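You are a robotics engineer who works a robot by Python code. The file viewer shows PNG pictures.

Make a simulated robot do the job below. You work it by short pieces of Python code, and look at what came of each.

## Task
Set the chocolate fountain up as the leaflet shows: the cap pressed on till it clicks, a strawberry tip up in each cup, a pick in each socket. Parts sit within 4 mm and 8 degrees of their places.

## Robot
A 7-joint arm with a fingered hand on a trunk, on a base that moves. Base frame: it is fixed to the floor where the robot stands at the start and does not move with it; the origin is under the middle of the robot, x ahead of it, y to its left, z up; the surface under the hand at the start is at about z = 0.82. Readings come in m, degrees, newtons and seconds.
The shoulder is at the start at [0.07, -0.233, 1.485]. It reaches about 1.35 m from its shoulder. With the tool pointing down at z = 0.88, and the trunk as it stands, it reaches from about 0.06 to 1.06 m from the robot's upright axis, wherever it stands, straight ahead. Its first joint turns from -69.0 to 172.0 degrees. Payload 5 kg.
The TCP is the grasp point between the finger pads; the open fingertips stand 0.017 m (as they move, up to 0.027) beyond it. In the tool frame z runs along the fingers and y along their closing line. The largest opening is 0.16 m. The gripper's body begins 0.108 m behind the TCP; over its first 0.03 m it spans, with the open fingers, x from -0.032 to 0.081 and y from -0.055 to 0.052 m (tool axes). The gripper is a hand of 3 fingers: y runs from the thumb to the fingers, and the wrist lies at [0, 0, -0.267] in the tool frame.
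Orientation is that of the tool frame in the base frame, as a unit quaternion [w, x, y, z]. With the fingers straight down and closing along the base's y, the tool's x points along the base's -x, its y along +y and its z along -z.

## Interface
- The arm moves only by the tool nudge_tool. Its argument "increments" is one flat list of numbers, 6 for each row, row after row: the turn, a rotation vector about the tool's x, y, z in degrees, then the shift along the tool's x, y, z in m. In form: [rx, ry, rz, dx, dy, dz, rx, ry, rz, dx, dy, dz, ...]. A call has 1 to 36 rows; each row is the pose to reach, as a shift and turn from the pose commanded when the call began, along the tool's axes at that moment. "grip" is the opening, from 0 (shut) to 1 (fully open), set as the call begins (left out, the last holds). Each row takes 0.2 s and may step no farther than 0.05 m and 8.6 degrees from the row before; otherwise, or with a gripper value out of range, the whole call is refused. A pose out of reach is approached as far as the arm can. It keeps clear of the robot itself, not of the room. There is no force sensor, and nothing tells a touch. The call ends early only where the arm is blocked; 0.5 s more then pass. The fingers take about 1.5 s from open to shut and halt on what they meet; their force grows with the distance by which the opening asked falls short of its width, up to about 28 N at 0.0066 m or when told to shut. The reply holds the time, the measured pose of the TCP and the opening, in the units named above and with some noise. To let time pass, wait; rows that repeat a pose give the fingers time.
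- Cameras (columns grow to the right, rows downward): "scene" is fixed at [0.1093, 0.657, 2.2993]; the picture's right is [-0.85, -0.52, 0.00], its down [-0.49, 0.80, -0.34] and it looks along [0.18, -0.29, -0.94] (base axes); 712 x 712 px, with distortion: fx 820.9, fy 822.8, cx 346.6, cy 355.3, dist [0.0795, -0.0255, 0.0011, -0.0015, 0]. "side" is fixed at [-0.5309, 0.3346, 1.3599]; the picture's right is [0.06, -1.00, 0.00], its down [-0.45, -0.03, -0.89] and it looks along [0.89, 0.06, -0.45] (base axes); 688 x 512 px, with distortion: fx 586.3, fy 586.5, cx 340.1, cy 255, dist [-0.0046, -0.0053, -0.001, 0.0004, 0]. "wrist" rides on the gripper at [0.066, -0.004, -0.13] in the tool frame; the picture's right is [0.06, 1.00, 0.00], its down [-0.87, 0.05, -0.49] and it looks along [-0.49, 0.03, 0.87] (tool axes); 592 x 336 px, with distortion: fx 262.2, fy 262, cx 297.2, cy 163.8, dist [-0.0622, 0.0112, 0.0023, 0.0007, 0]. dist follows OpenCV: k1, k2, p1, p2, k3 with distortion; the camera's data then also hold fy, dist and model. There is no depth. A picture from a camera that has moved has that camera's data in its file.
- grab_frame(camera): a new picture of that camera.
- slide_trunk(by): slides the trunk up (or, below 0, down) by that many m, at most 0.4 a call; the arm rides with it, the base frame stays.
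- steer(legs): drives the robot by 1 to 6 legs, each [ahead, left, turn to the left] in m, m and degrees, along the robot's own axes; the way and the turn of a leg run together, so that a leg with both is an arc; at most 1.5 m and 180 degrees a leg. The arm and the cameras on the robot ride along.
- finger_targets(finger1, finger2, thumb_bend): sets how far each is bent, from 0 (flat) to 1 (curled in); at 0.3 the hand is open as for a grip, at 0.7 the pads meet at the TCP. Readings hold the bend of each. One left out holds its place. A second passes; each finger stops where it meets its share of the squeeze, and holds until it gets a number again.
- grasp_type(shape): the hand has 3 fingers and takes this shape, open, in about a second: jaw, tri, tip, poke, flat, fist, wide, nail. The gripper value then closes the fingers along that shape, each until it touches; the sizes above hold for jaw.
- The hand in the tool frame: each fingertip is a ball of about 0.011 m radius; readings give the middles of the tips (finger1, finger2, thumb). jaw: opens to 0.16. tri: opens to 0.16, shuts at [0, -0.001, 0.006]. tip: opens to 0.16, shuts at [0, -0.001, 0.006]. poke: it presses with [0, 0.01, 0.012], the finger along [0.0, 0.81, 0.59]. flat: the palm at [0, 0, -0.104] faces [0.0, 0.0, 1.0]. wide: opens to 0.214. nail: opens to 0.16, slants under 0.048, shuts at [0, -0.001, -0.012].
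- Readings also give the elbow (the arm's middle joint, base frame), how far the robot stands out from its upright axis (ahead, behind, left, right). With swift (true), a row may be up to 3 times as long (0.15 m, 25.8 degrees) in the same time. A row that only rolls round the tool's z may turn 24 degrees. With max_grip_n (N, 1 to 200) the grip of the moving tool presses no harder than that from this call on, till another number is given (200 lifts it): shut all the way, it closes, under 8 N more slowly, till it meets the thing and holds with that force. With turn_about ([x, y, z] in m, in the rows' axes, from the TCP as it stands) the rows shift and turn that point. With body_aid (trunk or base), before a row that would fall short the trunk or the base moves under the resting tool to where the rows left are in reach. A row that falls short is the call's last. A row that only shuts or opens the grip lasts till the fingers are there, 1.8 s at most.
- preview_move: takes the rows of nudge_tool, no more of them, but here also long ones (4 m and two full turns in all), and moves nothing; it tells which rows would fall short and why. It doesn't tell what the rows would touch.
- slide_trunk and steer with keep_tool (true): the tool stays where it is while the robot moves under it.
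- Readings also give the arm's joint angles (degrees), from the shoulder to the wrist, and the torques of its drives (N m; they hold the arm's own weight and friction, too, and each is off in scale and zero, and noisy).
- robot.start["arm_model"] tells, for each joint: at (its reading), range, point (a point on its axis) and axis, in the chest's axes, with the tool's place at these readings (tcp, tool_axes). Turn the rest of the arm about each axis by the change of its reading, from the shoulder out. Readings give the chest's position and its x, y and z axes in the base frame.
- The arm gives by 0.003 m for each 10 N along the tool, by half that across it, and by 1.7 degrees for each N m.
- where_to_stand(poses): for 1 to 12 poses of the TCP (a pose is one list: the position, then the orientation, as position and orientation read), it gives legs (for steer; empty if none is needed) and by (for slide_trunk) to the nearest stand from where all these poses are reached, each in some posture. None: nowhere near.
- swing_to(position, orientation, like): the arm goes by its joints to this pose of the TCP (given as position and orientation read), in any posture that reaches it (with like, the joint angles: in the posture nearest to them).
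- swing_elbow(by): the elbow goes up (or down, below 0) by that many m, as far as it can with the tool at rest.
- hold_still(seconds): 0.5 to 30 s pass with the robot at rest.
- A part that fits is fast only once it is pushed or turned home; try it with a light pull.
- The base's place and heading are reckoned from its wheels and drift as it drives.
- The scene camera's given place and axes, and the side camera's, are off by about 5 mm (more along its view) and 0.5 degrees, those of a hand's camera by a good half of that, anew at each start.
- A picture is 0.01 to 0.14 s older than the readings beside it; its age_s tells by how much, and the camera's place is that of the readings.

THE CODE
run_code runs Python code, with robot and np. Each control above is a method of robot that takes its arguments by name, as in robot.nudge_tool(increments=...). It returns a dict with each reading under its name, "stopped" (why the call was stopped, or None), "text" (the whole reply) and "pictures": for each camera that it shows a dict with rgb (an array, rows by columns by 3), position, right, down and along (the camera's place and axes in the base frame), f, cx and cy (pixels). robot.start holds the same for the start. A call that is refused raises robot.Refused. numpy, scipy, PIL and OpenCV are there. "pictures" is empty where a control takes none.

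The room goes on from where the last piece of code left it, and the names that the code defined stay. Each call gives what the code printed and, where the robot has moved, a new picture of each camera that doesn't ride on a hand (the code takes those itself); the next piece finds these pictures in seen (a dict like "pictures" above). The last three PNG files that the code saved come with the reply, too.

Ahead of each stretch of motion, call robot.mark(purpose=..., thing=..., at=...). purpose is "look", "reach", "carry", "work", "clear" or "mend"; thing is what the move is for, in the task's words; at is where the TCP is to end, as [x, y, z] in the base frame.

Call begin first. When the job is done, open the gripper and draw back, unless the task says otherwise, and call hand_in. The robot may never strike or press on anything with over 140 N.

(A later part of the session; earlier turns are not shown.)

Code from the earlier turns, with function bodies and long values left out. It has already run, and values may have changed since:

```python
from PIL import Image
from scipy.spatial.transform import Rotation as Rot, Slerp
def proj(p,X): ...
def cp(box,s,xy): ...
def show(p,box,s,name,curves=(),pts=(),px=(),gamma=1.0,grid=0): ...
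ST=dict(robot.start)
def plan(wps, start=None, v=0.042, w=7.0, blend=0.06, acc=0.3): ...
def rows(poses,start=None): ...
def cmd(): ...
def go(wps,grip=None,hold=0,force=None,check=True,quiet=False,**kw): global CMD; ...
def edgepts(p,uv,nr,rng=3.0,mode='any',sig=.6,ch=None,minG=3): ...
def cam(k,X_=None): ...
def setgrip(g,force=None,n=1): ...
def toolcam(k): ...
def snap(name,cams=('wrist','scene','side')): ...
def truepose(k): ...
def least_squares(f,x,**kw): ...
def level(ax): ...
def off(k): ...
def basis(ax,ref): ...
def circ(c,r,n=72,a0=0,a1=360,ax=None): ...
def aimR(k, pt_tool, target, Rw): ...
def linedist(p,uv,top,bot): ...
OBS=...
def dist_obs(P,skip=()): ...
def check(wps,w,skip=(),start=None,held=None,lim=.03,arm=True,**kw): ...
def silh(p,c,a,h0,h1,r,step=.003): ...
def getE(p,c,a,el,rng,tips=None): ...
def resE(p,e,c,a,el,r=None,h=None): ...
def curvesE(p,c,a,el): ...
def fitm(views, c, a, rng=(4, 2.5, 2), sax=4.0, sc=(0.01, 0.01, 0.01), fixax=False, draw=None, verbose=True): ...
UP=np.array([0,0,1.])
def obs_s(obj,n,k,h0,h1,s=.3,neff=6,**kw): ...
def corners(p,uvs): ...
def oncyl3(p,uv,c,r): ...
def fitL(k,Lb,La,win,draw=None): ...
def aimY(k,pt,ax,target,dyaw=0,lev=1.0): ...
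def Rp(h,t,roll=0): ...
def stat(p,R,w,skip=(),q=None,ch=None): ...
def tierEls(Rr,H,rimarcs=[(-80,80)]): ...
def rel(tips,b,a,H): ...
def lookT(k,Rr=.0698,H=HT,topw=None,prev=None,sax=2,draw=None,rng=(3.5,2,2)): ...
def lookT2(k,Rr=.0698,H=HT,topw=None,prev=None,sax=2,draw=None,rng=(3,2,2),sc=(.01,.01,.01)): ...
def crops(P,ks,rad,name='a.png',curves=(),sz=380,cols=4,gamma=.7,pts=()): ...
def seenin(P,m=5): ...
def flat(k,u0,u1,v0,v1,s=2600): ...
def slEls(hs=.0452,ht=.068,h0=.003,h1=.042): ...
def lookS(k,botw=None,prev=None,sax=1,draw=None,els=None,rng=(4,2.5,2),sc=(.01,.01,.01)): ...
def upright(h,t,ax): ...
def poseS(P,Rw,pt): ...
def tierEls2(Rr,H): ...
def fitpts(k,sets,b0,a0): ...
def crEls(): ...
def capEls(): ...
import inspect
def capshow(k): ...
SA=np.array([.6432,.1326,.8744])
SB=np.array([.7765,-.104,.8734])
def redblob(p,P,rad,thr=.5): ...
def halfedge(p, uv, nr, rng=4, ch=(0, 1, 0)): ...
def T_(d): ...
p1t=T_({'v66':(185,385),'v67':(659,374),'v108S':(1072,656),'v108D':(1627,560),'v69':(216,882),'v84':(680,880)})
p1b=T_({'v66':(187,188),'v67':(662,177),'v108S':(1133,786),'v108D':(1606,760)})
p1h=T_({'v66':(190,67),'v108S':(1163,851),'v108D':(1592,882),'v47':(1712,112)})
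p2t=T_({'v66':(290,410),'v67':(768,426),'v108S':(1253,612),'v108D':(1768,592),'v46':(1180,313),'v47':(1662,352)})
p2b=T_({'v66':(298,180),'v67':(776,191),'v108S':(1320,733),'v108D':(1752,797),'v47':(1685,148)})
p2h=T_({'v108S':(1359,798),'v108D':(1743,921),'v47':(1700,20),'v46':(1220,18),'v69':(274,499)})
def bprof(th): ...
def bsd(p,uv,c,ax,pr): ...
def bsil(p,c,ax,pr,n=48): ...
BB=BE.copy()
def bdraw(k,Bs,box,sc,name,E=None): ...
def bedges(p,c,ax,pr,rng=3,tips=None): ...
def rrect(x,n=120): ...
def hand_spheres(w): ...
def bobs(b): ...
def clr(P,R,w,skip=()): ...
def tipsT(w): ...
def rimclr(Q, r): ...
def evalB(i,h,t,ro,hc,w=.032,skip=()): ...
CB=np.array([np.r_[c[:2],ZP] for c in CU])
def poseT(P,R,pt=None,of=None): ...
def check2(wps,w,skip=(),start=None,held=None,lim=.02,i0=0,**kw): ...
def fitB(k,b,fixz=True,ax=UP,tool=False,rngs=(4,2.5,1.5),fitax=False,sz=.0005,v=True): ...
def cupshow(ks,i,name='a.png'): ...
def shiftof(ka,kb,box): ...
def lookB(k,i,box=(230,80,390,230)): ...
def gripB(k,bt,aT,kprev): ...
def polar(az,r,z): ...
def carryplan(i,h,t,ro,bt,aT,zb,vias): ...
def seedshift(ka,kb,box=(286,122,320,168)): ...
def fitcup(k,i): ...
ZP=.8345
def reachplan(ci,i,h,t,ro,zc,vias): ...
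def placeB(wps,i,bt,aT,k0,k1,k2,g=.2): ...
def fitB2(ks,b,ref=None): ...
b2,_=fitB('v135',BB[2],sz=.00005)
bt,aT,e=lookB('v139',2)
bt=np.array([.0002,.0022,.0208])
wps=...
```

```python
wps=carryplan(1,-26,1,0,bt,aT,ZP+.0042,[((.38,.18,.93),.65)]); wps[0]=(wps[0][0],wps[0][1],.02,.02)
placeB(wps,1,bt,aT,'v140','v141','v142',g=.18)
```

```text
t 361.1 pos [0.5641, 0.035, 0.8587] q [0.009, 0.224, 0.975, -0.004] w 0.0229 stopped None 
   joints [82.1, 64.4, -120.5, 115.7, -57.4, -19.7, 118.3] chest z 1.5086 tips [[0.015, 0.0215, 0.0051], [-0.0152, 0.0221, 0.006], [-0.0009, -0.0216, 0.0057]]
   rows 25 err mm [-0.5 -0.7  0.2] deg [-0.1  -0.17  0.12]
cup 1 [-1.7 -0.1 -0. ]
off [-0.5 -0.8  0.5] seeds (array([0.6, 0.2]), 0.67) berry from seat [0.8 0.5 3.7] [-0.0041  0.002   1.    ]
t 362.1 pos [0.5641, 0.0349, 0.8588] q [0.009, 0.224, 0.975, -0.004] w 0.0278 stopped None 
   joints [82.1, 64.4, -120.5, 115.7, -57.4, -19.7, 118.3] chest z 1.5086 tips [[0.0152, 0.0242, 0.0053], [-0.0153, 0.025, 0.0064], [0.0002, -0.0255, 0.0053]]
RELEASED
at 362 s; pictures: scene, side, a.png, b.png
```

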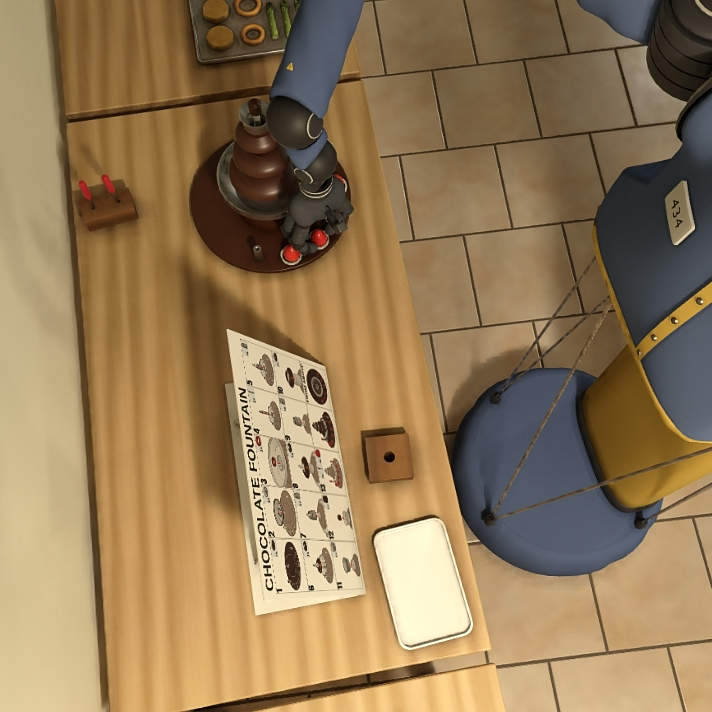

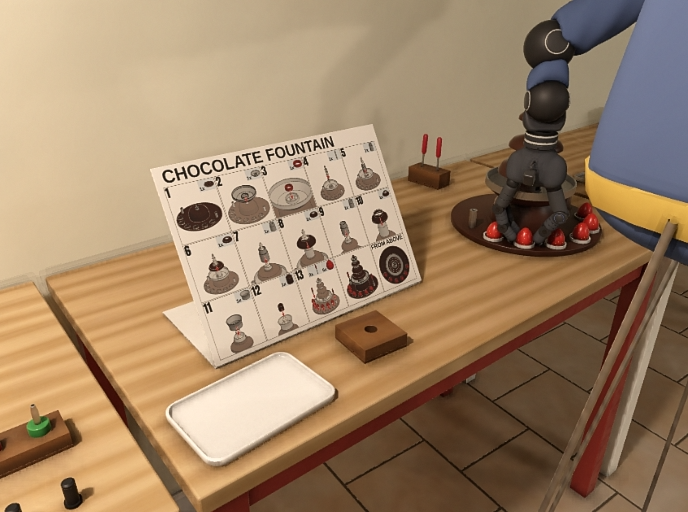

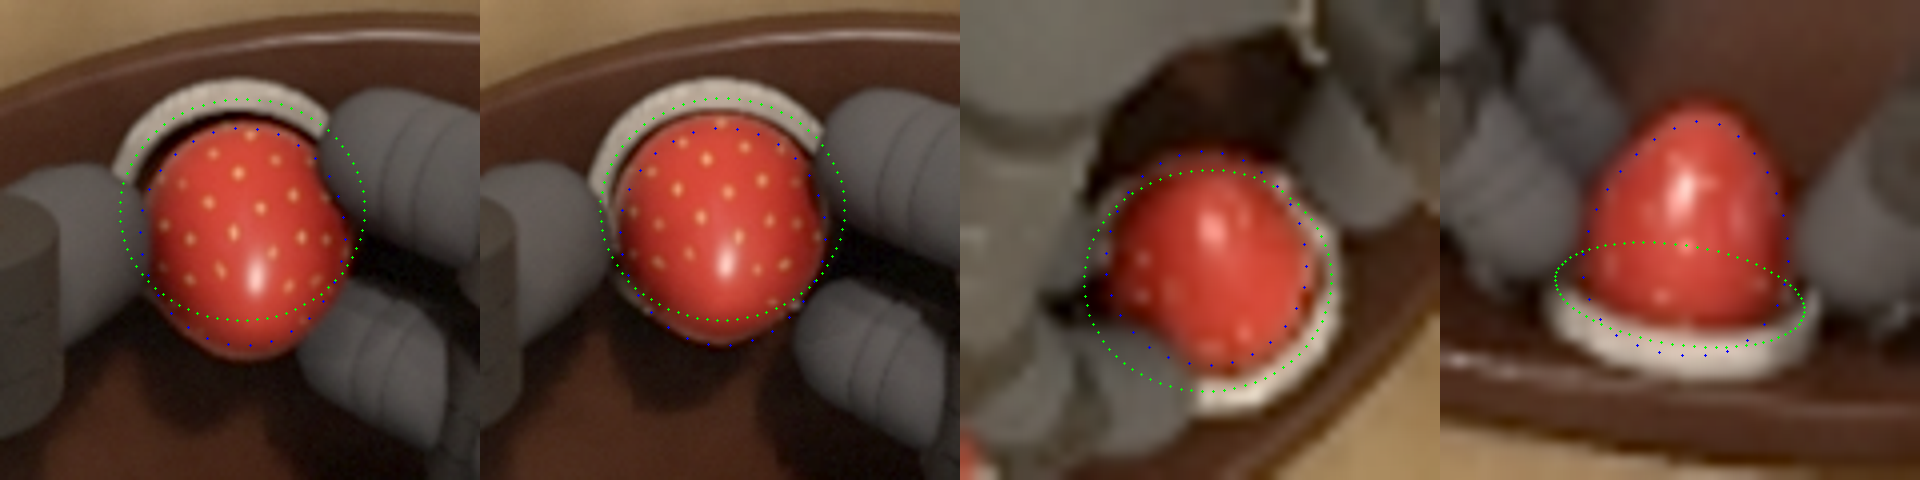

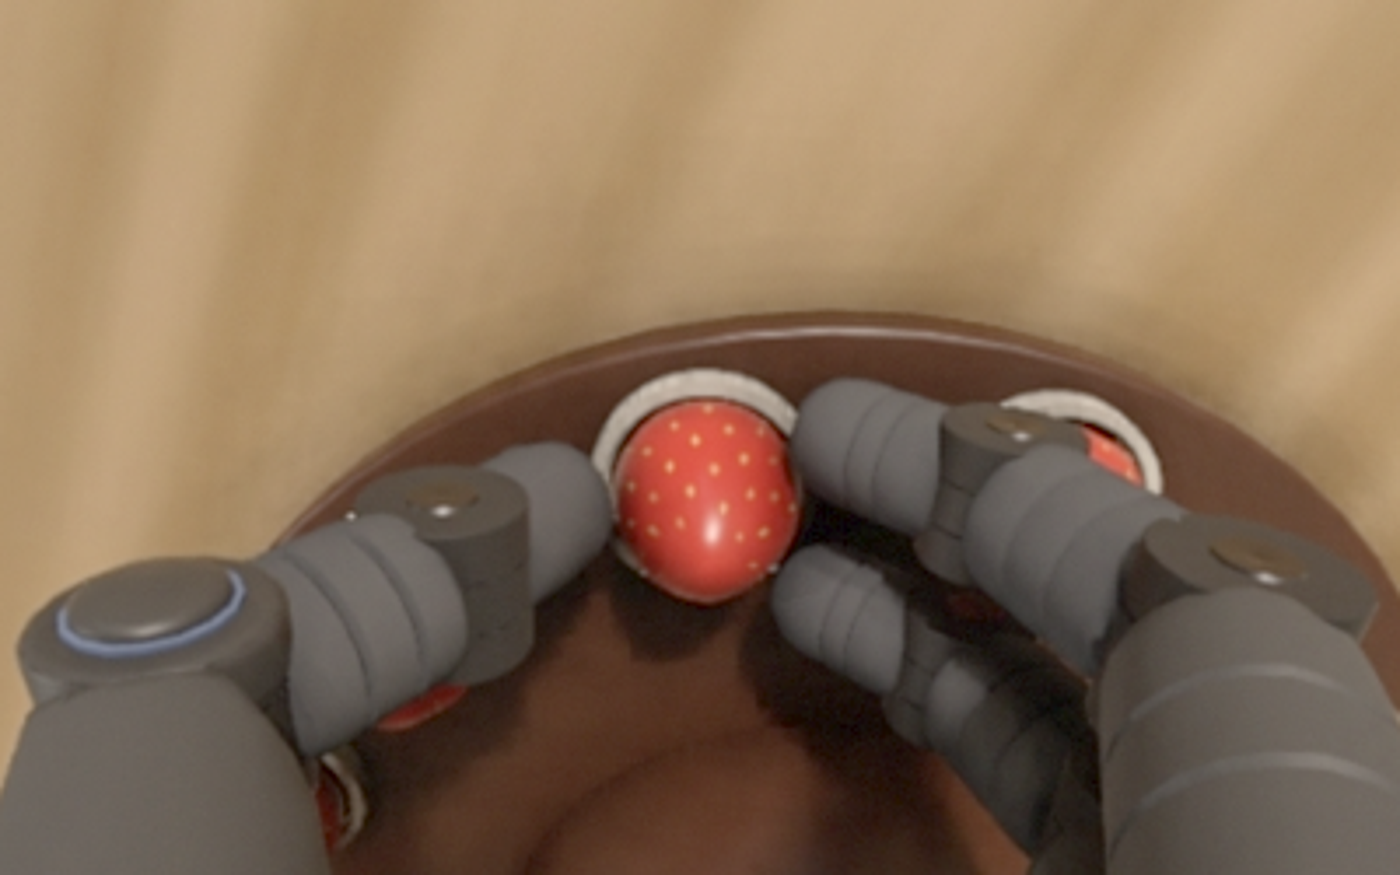

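```python
OBS['c1']=bobs(CB[1]); PHI=27.; PP=np.array([.0077,.0003,.0055])
A1=(p1t[0]-p1h[0]); A1/=np.linalg.norm(A1); A2=(p2t[0]-p2h[0]); A2/=np.linalg.norm(A2); print(A1,A2)
G1=p1h[0]+A1*(.932-.861); G2=p2h[0]+A2*(.932-.8614); print(G1,G2)
OBS['pick1']=[(G1[:2],.0065,.86,.9475)]; OBS['pick2']=[(G2[:2],.0065,.86,.9475)]
def clrP(P,R,w,skip=()):
    C,Rr,N=hand_spheres(w); Q=P-R.apply(PP)+R.apply(C); return {n:(round((d-Rr).min()*1000),N[np.argmin(d-Rr)]) for n,d in dist_obs(Q,skip).items() if (d-Rr).min()<.025}
for t in (15,22):
  for nm,P,skip,hs in [('p2',G2,('pick2',),(70,80,90,100,110,120)),('p1',G1,('pick1','pick2'),(30,45,60,75,90)),('A',SA+[0,0,.066],('sockA',),(-45,-30,-15,0,15)),('B',SB+[0,0,.066],('sockB',),(90,105,120,135,150))]:
    for h in hs:
        R=Rp(h,t); s=stat(P-R.apply(PP),R,.02,skip=skip,q=np.array([85,70,-120,95,-55,0,90.-h])); print(nm,t,h,clrP(P,R,.02,skip),s[0],[n for n in s[2] if n[2]=='arm'])
```

```text
[-0.0064 -0.0506  0.9987] [0.0416 0.0101 0.9991]
[0.9715 0.2233 0.9318] [0.9428 0.1888 0.932 ]
p2 15 70 {'pick1': (10, 'f2tip')} e0.000 m26 j5 []
p2 15 80 {'pick1': (15, 'f2tip')} e0.000 m26 j5 []
p2 15 90 {'pick1': (20, 'thtip')} e0.000 m24 j5 []
p2 15 100 {'pick1': (16, 'thtip')} e0.000 m23 j5 []
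p2 15 110 {'pick1': (12, 'thtip'), 'wall': (24, 'th')} e0.000 m21 j5 []
p2 15 120 {'pick1': (8, 'th'), 'wall': (15, 'th')} e0.000 m20 j5 []
p1 15 30 {'wall': (-17, 'f2')} e0.000 m25 j5 []
p1 15 45 {'wall': (-5, 'f2')} e0.000 m26 j5 []
p1 15 60 {'wall': (6, 'f2tip')} e0.000 m26 j5 []
p1 15 75 {'wall': (8, 'box')} e0.000 m25 j5 []
p1 15 90 {'wall': (3, 'th')} e0.000 m24 j5 []
A 15 -45 {'bowl': (15, 'f2tip')} e0.014 m0 j7 []
A 15 -30 {'bowl': (19, 'f2tip')} e0.000 m8 j5 []
A 15 -15 {'bowl': (16, 'thtip')} e0.000 m10 j5 []
A 15 0 {'bowl': (12, 'thtip')} e0.000 m13 j5 []
A 15 15 {'bowl': (8, 'th'), 'stack': (19, 'th')} e0.000 m16 j5 []
B 15 90 {'bowl': (10, 'f2tip'), 'stack': (13, 'f2')} e0.000 m31 j5 []
B 15 105 {'bowl': (8, 'f2tip'), 'stack': (23, 'f2')} e0.000 m28 j5 []
B 15 120 {'bowl': (9, 'f2tip')} e0.000 m24 j5 []
B 15 135 {'bowl': (11, 'f2tip')} e0.000 m19 j5 []
B 15 150 {'bowl': (15, 'f2tip')} e0.000 m16 j5 []
p2 22 70 {'pick1': (11, 'f2tip')} e0.000 m33 j5 []
p2 22 80 {'pick1': (16, 'f2tip')} e0.000 m32 j5 []
p2 22 90 {'pick1': (19, 'thtip')} e0.000 m30 j5 []
p2 22 100 {'pick1': (15, 'thtip')} e0.000 m27 j5 []
p2 22 110 {'pick1': (12, 'thtip')} e0.000 m25 j5 []
p2 22 120 {'pick1': (8, 'th'), 'wall': (16, 'th')} e0.000 m22 j5 []
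p1 22 30 {'wall': (-9, 'f2')} e0.000 m31 j5 []
p1 22 45 {'wall': (3, 'f2')} e0.000 m33 j5 []
p1 22 60 {'wall': (7, 'f2tip')} e0.000 m33 j5 []
p1 22 75 {'wall': (13, 'f2tip')} e0.000 m32 j5 []
p1 22 90 {'wall': (6, 'th')} e0.000 m29 j5 []
A 22 -45 {'bowl': (18, 'f2tip')} e0.049 m0 j5 []
A 22 -30 {'bowl': (21, 'thtip')} e0.000 m4 j7 []
A 22 -15 {'bowl': (16, 'thtip')} e0.000 m8 j5 []
A 22 0 {'bowl': (12, 'thtip')} e0.000 m11 j5 []
A 22 15 {'bowl': (8, 'th'), 'stack': (19, 'th')} e0.000 m16 j5 []
B 22 90 {'bowl': (13, 'f2tip'), 'stack': (21, 'f2')} e0.000 m39 j5 []
B 22 105 {'bowl': (12, 'f2tip')} e0.000 m34 j5 []
B 22 120 {'bowl': (12, 'f2tip')} e0.000 m27 j5 []
B 22 135 {'bowl': (15, 'f2tip')} e0.000 m20 j5 []
B 22 150 {'bowl': (18, 'f2tip')} e0.000 m15 j5 []
at 362 s; pictures: none, as the robot has not moved
```

```python
OFP=np.array([-.001,.0005,.002])
def alignR(Rw,ax): return level(ax).inv()*Rw     # lean the hand with the pick
RP2=alignR(Rp(88,18),A2); print(RP2.inv().apply(A2), Rp(88,18).inv().apply(UP))
p0,R0=cmd(); sl=Slerp([0,1],Rot.concatenate([R0,RP2])); Gp=poseT(G2,RP2,pt=PP,of=OFP); Ab=(Gp[0]+A2*.04,RP2)
wps=[(p0+[-.002,.001,.055],R0,.02,.02),(polar(150,.215,.96),sl(.15),None,.1),(polar(95,.235,1.0),sl(.55),None,.15),(Ab[0]+[-.015,0,.022],RP2,None,.03),Ab]
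check2(wps,.029,skip=('cups','tray'),i0=0,lim=.04); check2(wps,.029,skip=('cups','tray'),i0=3,lim=.04); _=check(wps,.029,skip=('cups','tray'),lim=.04)
print(robot.preview_move(increments=rows(plan(wps,start=cmd()),cmd()))['text'][:100])
```

```text
[-0.2753  0.1403 -0.9511] [-0.2753  0.1403 -0.9511]
20 rows; near: [('plate', 7, 'thtip', 0.0), ('bowl', 11, 'f2', 0.0), ('pick1', 27, 'thtip', 20.0), ('pick2', 19, 'thtip', 20.0), ('stack', 30, 'box', 0.0), ('c0', 4, 'f2', 0.0), ('c2', 10, 'th', 0.0), ('c1', 0, 'thtip', 0.0), ('table', 19, 'thtip', 0.0)]
20 rows; near: [('bowl', 14, 'f2', 3.0), ('pick1', 27, 'thtip', 20.0), ('pick2', 19, 'thtip', 20.0), ('stack', 33, 'box', 3.0), ('c0', 27, 'f2', 3.0), ('c2', 30, 'thtip', 3.0), ('c1', 17, 'thtip', 3.0)]
20 rows; near: [('plate', 14, 'thtip', 0), ('bowl', 12, 'f2', 0), ('pick1', 27, 'thtip', 19), ('pick2', 19, 'thtip', 19), ('stack', 31, 'box', 0), ('c0', 8, 'f2', 0), ('c2', 14, 'th', 0), ('c1', 2, 'thtip', 0), ('table', 26, 'thtip', 0)] joint margin 15 j5 row 5 [  85.   52. -107.   60.  -56.   18.   -2.]
every row is in reach
fingertips at the last pose, as now bent (base frame): [[0.919, 0.194, 0.974],
at 362 s; pictures: scene, side
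```

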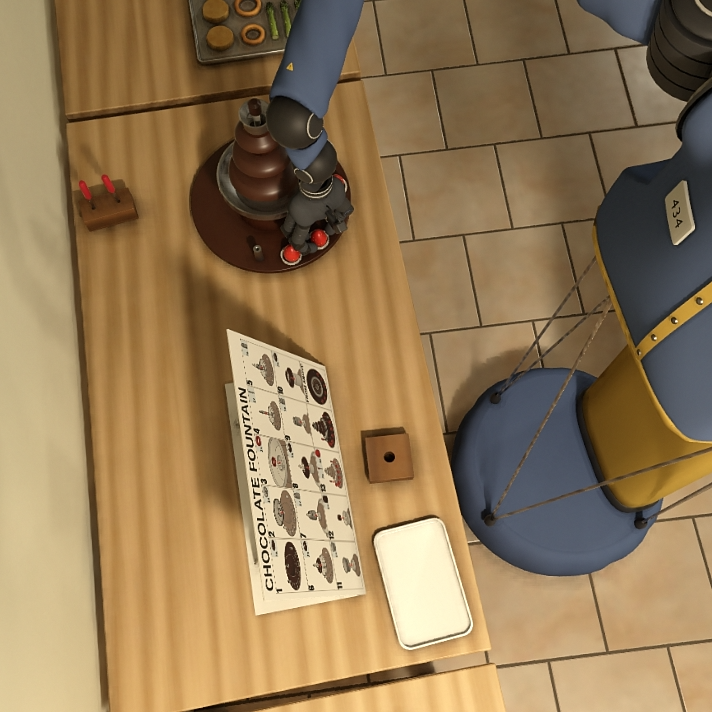

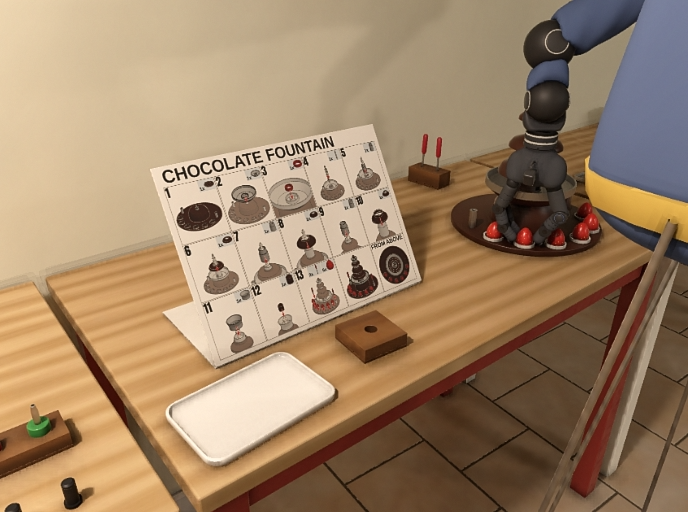

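```python
robot.mark(purpose='reach',thing='pick',at=list(map(float,Gp[0])))
go(wps)
snap('v143'); print(off('v143')*1000)
def pickcv(h,A): return [circ(h+A*(z-.861),.006,ax=A) if 'ax' in inspect.signature(circ).parameters else circ(h+A*(z-.861),.006) for z in (.898,.944)]+[h+np.linspace(0,.034,12)[:,None]*A]
show(cam('v143'),(200,20,420,240),5,'a.png',gamma=.8,curves=pickcv(p2h[0],A2)+pickcv(p1h[0],A1))
show(cam('v143D'),(440,170,620,270),9,'b.png',gamma=.8); show(cam('v143S'),(180,90,360,280),6,'c.png',gamma=.8);
```

```text
t 366.5 pos [0.9501, 0.1937, 0.9786] q [0.064, -0.498, 0.854, 0.139] w 0.0282 stopped None 
   joints [89.9, 51.9, -119.5, 63.0, -47.6, 22.3, 3.8] chest z 1.5262 tips [[0.0152, 0.0242, 0.0053], [-0.0153, 0.025, 0.0064], [0.0002, -0.0255, 0.0053]]
   rows 20 err mm [0.4 0.3 1.6] deg [ 0.1   0.05 -0.12]
[0.2387 0.8531 1.5315]
at 367 s; pictures: scene, side, a.png, b.png, c.png
```

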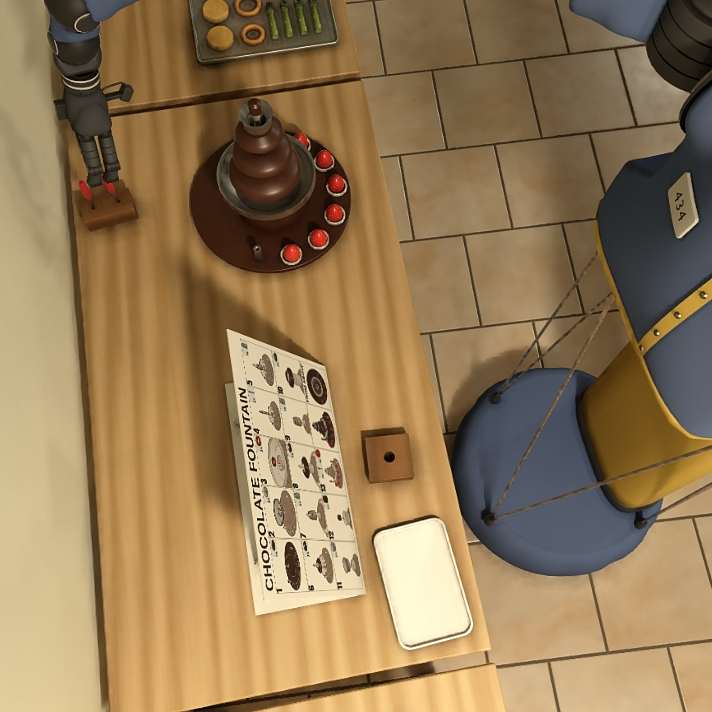

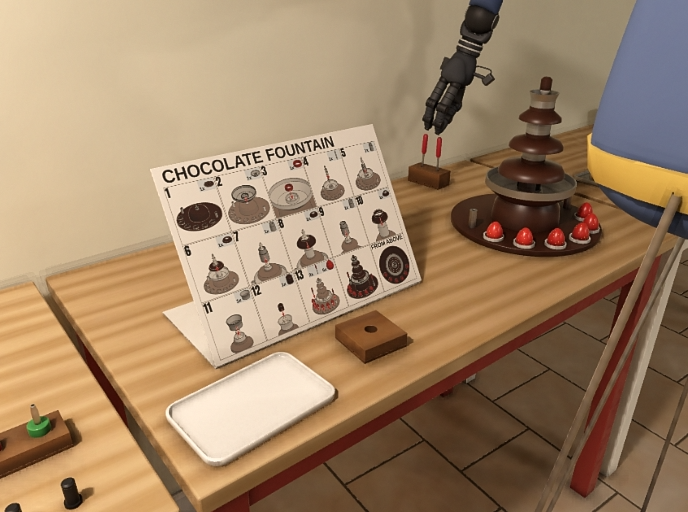

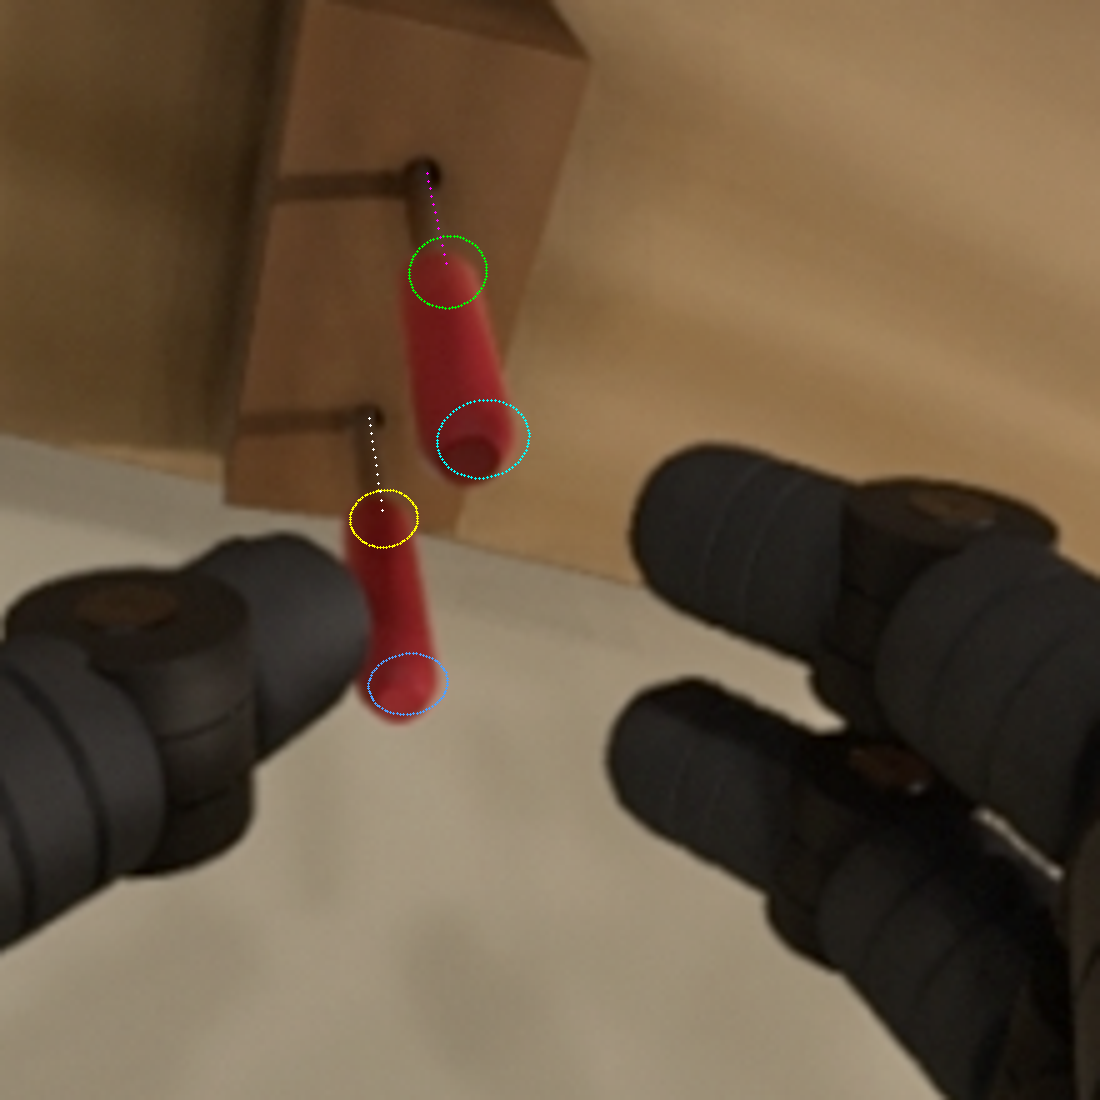

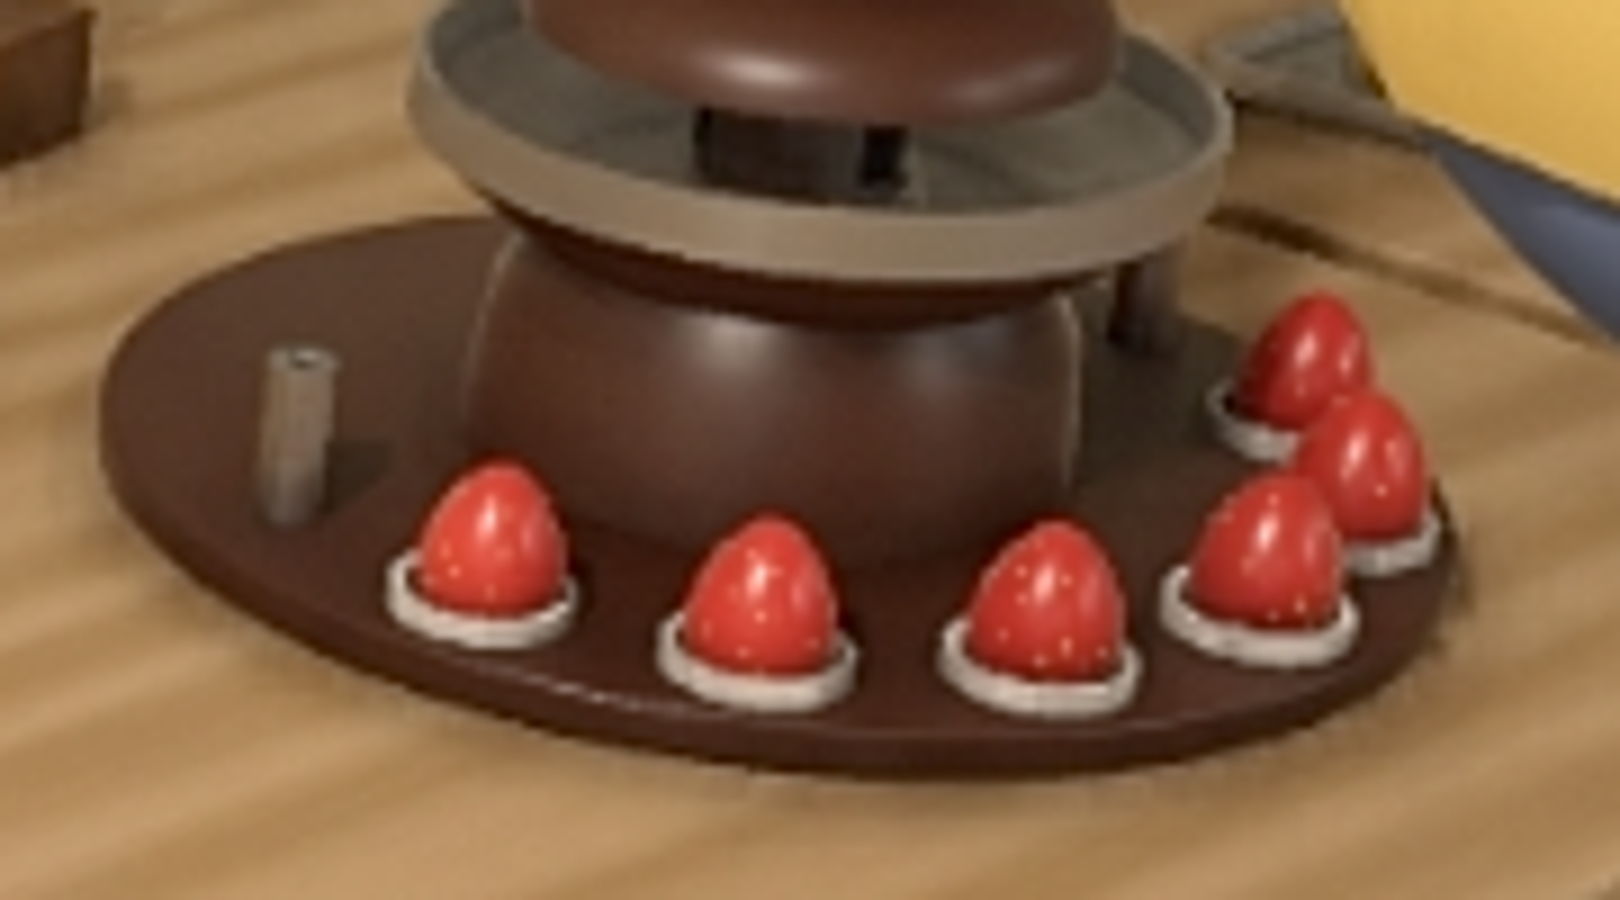

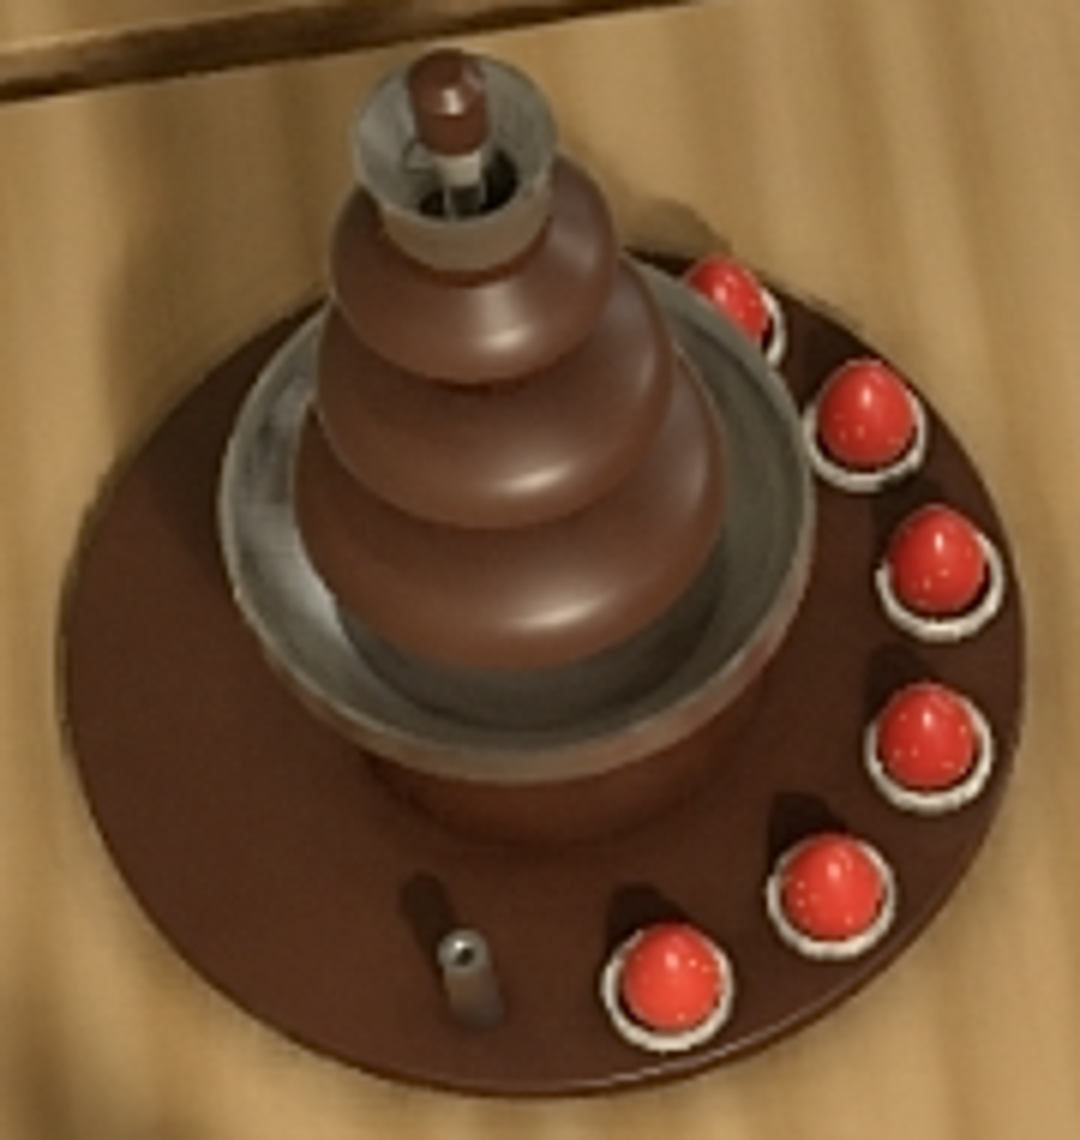

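```python
W5=lambda xy:cp((200,20),5,xy)
def hedges(p,c,a,h0=.008,h1=.046,rng=4,r=.006):
    uv,nr=silh(p,c,a,h0,h1,r,.003); return edgepts(p,uv,nr,rng=rng,mode='in',ch=(1,-1.3,0),minG=2)
def fitpick(c,a,views,tops=(),holes=()):
    x=np.r_[c[:2],a[:2]/a[2],.052,.006]
    CA=lambda x:(np.r_[x[:2],.895],np.r_[x[2:4],1]/np.linalg.norm(np.r_[x[2:4],1]))
    for g in (5,3,2):
        c,a=CA(x); E=[(cam(k),hedges(cam(k),c,a,rng=g if k=='v143' else min(g,2.5)),w) for k,w in views]; E=[(p,e,w) for p,e,w in E if len(e)>6]
        def f(x):
            c,a=CA(x); o=[w*((linedist(p,e,c+a*.1,c)-x[5])*p['f']/np.linalg.norm(c+a*.026-p['position'])) for p,e,w in E]
            o+=[w*(proj(cam(k),c+a*x[4])-uv) for k,uv,w in tops]+[w*(proj(cam(k),c-a*.034)-uv) for k,uv,w in holes]
            return np.concatenate(o+[[(x[4]-.052)/.001]])
        s=least_squares(f,x,loss='soft_l1',f_scale=.5,x_scale=[.001,.001,.02,.02,.001,.001]); x=s.x
    print(x,[len(e) for p,e,w in E],np.median(np.abs(s.fun))); return CA(x)+(x[4],)
c2,A2,L2=fitpick(p2b[0],A2,[('v143',1),('v66',.4),('v67',.4),('v108D',.15),('v108S',.15)],tops=[('v143',W5((469,457)),3)],holes=[('v143',W5((419,174)),1)])
c1,A1,L1=fitpick(p1b[0],A1,[('v143',1),('v66',.4),('v67',.4),('v108D',.15),('v108S',.15)],tops=[('v143',W5((400,697)),2)],holes=[('v143',W5((366,416)),1)])
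def pickcv(c,A): return [circ(c+A*h,r) for h,r in ((.004,.006),(.049,.006),(.052,.0037))]+[c-np.linspace(0,.034,12)[:,None]*A]
show(cam('v143'),(240,30,360,180),7,'a.png',gamma=.7,curves=pickcv(c2,A2)+pickcv(c1,A1))
crops(np.array([.956,.207,.91]),['v66','v67','v47','v69'],.06,'b.png',cols=4,sz=480,curves=pickcv(c2,A2)+pickcv(c1,A1));
G1=c1+A1*.037; G2=c2+A2*.037; print(G1,G2,A1,A2)
```

```text
[0.943  0.1876 0.047  0.0053 0.0531 0.0061] [26, 26, 25, 26, 26] 0.09565013111431164
[ 0.9724  0.2239 -0.0028 -0.0522  0.0523  0.0059] [20, 26, 26, 26, 26] 0.07485155715340179
[0.9723 0.222  0.9319] [0.9447 0.1878 0.932 ] [-0.0028 -0.0522  0.9986] [0.0469 0.0053 0.9989]
at 367 s; pictures: a.png, b.png
```

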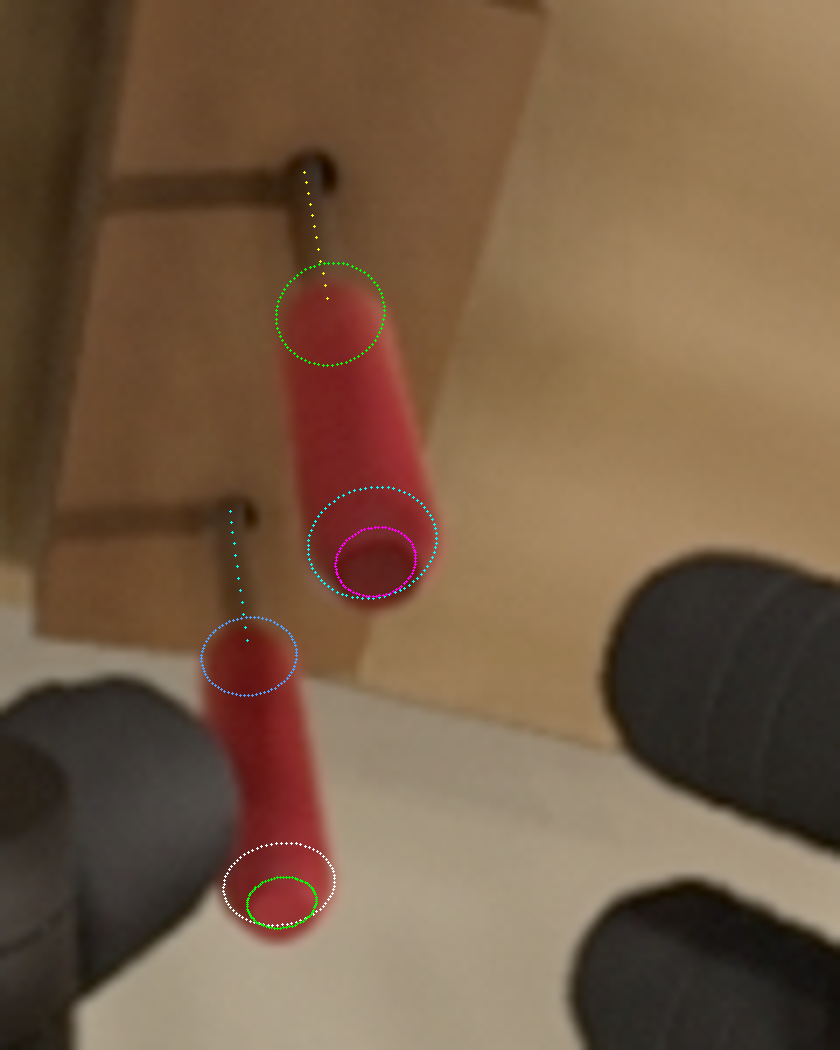

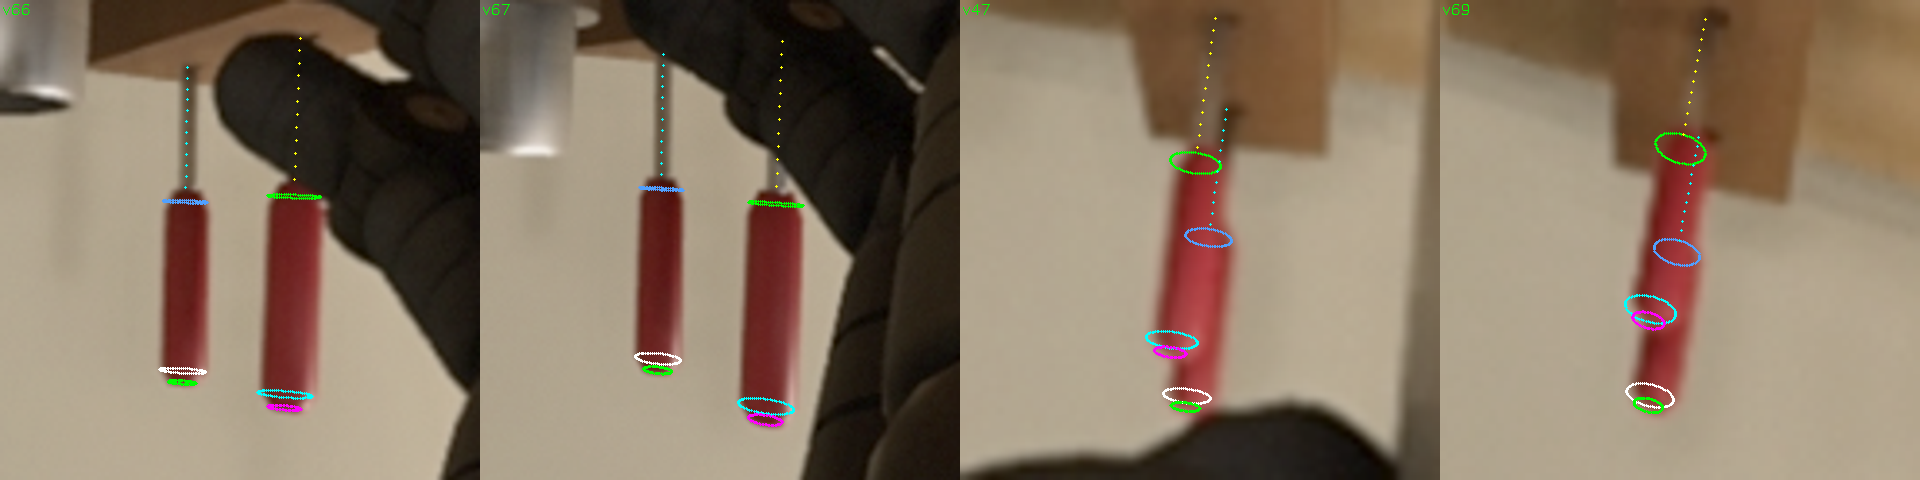

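```python
RP2=alignR(Rp(88,18),A2); G=aimR('v143',PP,G2,RP2)
OBS['pick1']=[(G1[:2],.0065,.86,.948)]; OBS['pick2']=[(G2[:2],.0061,.86,.948)]
wps=[(G[0]+A2*.022,G[1],None,.01),(G[0],G[1],.012)]
check2(wps,.02,skip=('cups','tray'))
robot.mark(purpose='reach',thing='pick',at=list(map(float,G[0])))
go(wps,grip=.125)
snap('v144'); print(off('v144')*1000)
tp,R=truepose('v144'); cT=R.inv().apply(c2-tp); aT=R.inv().apply(A2); print('pred at pinch',cT+aT*((PP-cT)@aT),aT)
def tcv(c,A,L=.053): 
    _,u,w=basis(A,[1,.01,.01]); a=np.linspace(0,2*np.pi,40)[:,None]
    return [c+A*h+r*(np.cos(a)*u+np.sin(a)*w) for h,r in ((.004,.006),(L-.003,.006),(L,.0037))]+[c-np.linspace(0,.07,15)[:,None]*A]
show(toolcam('v144'),(230,40,380,220),6,'a.png',gamma=.7,curves=tcv(cT,aT));
```

```text
4 rows; near: [('pick1', 18, 'f2tip', 2.75), ('pick2', 5, 'f1tip', 2.25)]
t 367.8 pos [0.9462, 0.1923, 0.9396] q [0.063, -0.499, 0.853, 0.139] w 0.0205 stopped None 
   joints [86.4, 50.8, -118.8, 60.8, -45.3, 22.4, 3.4] chest z 1.5262 tips [[0.0152, 0.0212, 0.0064], [-0.0147, 0.0203, 0.0058], [-0.0002, -0.0201, 0.0044]]
   rows 4 err mm [-2.5  0.7  2.1] deg [-0.06 -0.09  0.04]
[-1.8455  1.0245  2.5876]
pred at pinch [ 0.0068 -0.0016  0.0055] [-0.2738  0.1368 -0.952 ]
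at 368 s; pictures: scene, side, a.png
```

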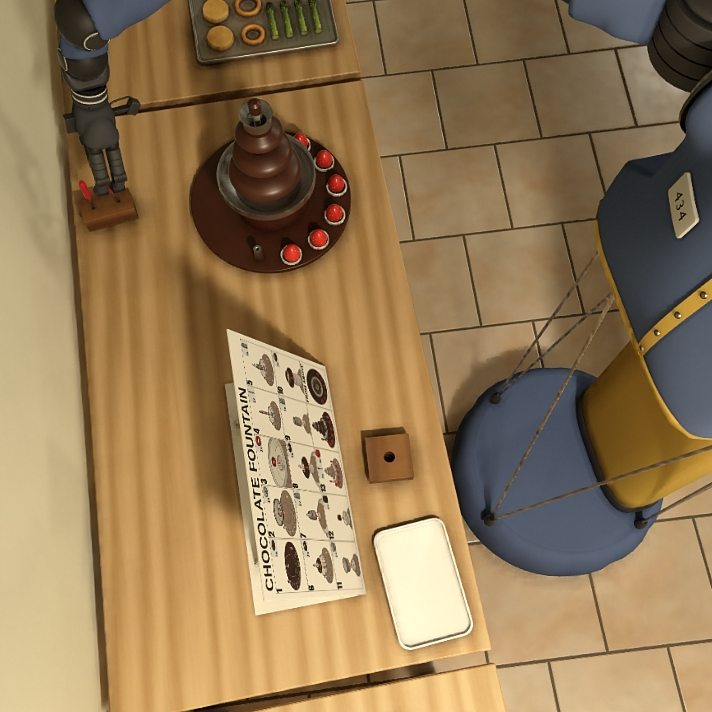

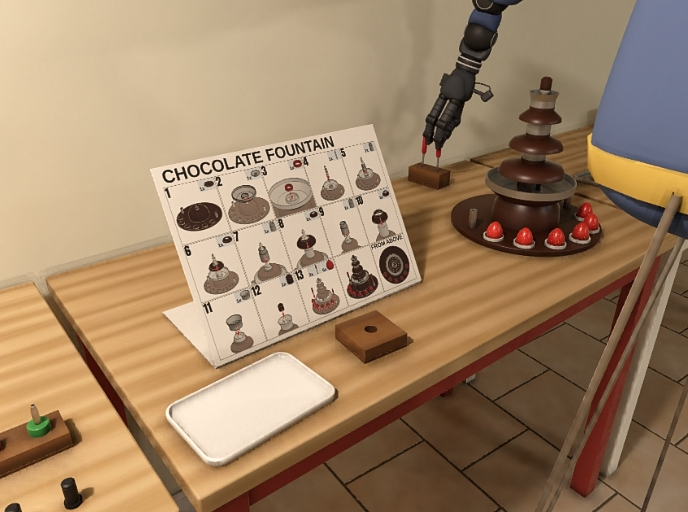

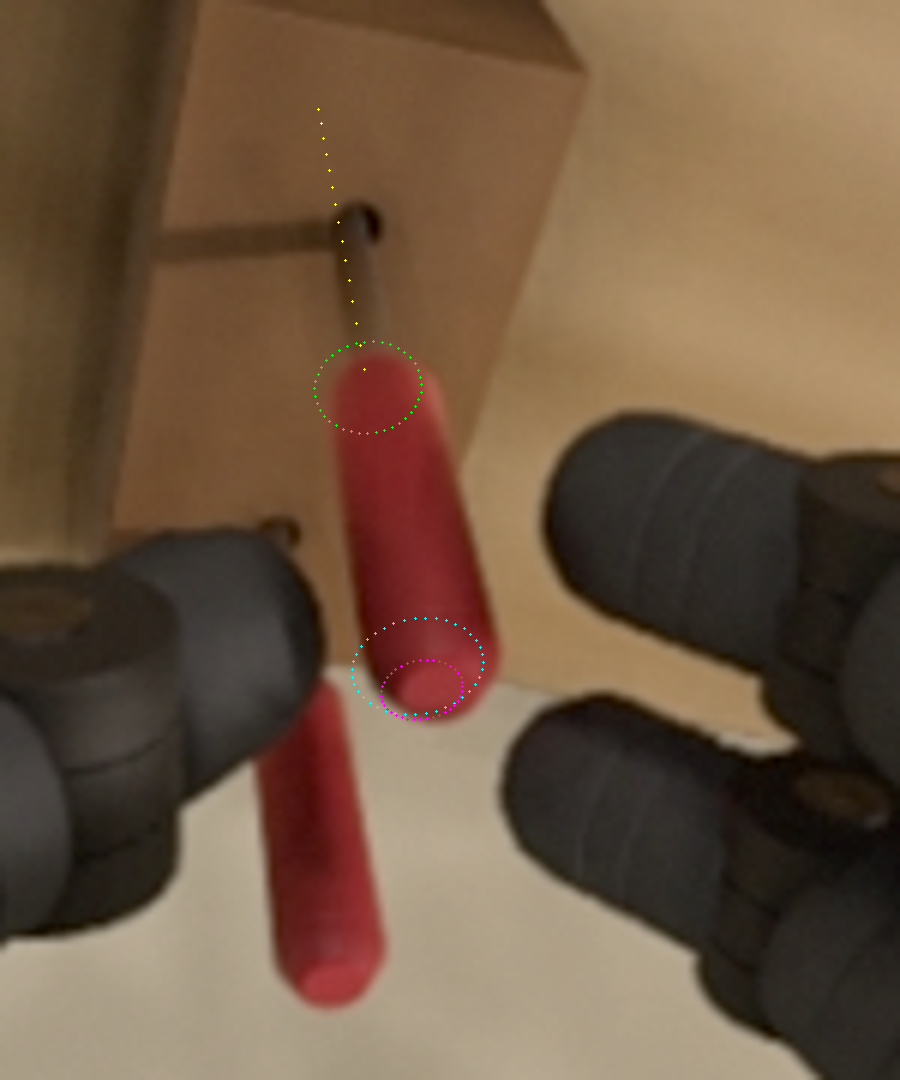

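```python
setgrip(0,force=5)
snap('v145'); print(off('v145')*1000,ST['bend'])
Image.fromarray(np.hstack([show(toolcam(k),(230,40,380,220),5,None,gamma=.7,curves=tcv(PP-aT*.037,aT)) for k in ('v144','v145')])).save('a.png')
```

```text
t 368.9 pos [0.9464, 0.1923, 0.9395] q [0.063, -0.499, 0.853, 0.139] w 0.0033 stopped None 
   joints [86.4, 50.8, -118.8, 60.7, -45.3, 22.4, 3.4] chest z 1.5262 tips [[0.0148, 0.0145, 0.007], [-0.0151, 0.0077, 0.0046], [-0.0007, -0.0122, 0.0055]]
[-1.6663  1.0286  2.4985] [0.68, 0.71, 0.69]
at 369 s; pictures: scene, side, a.png
```

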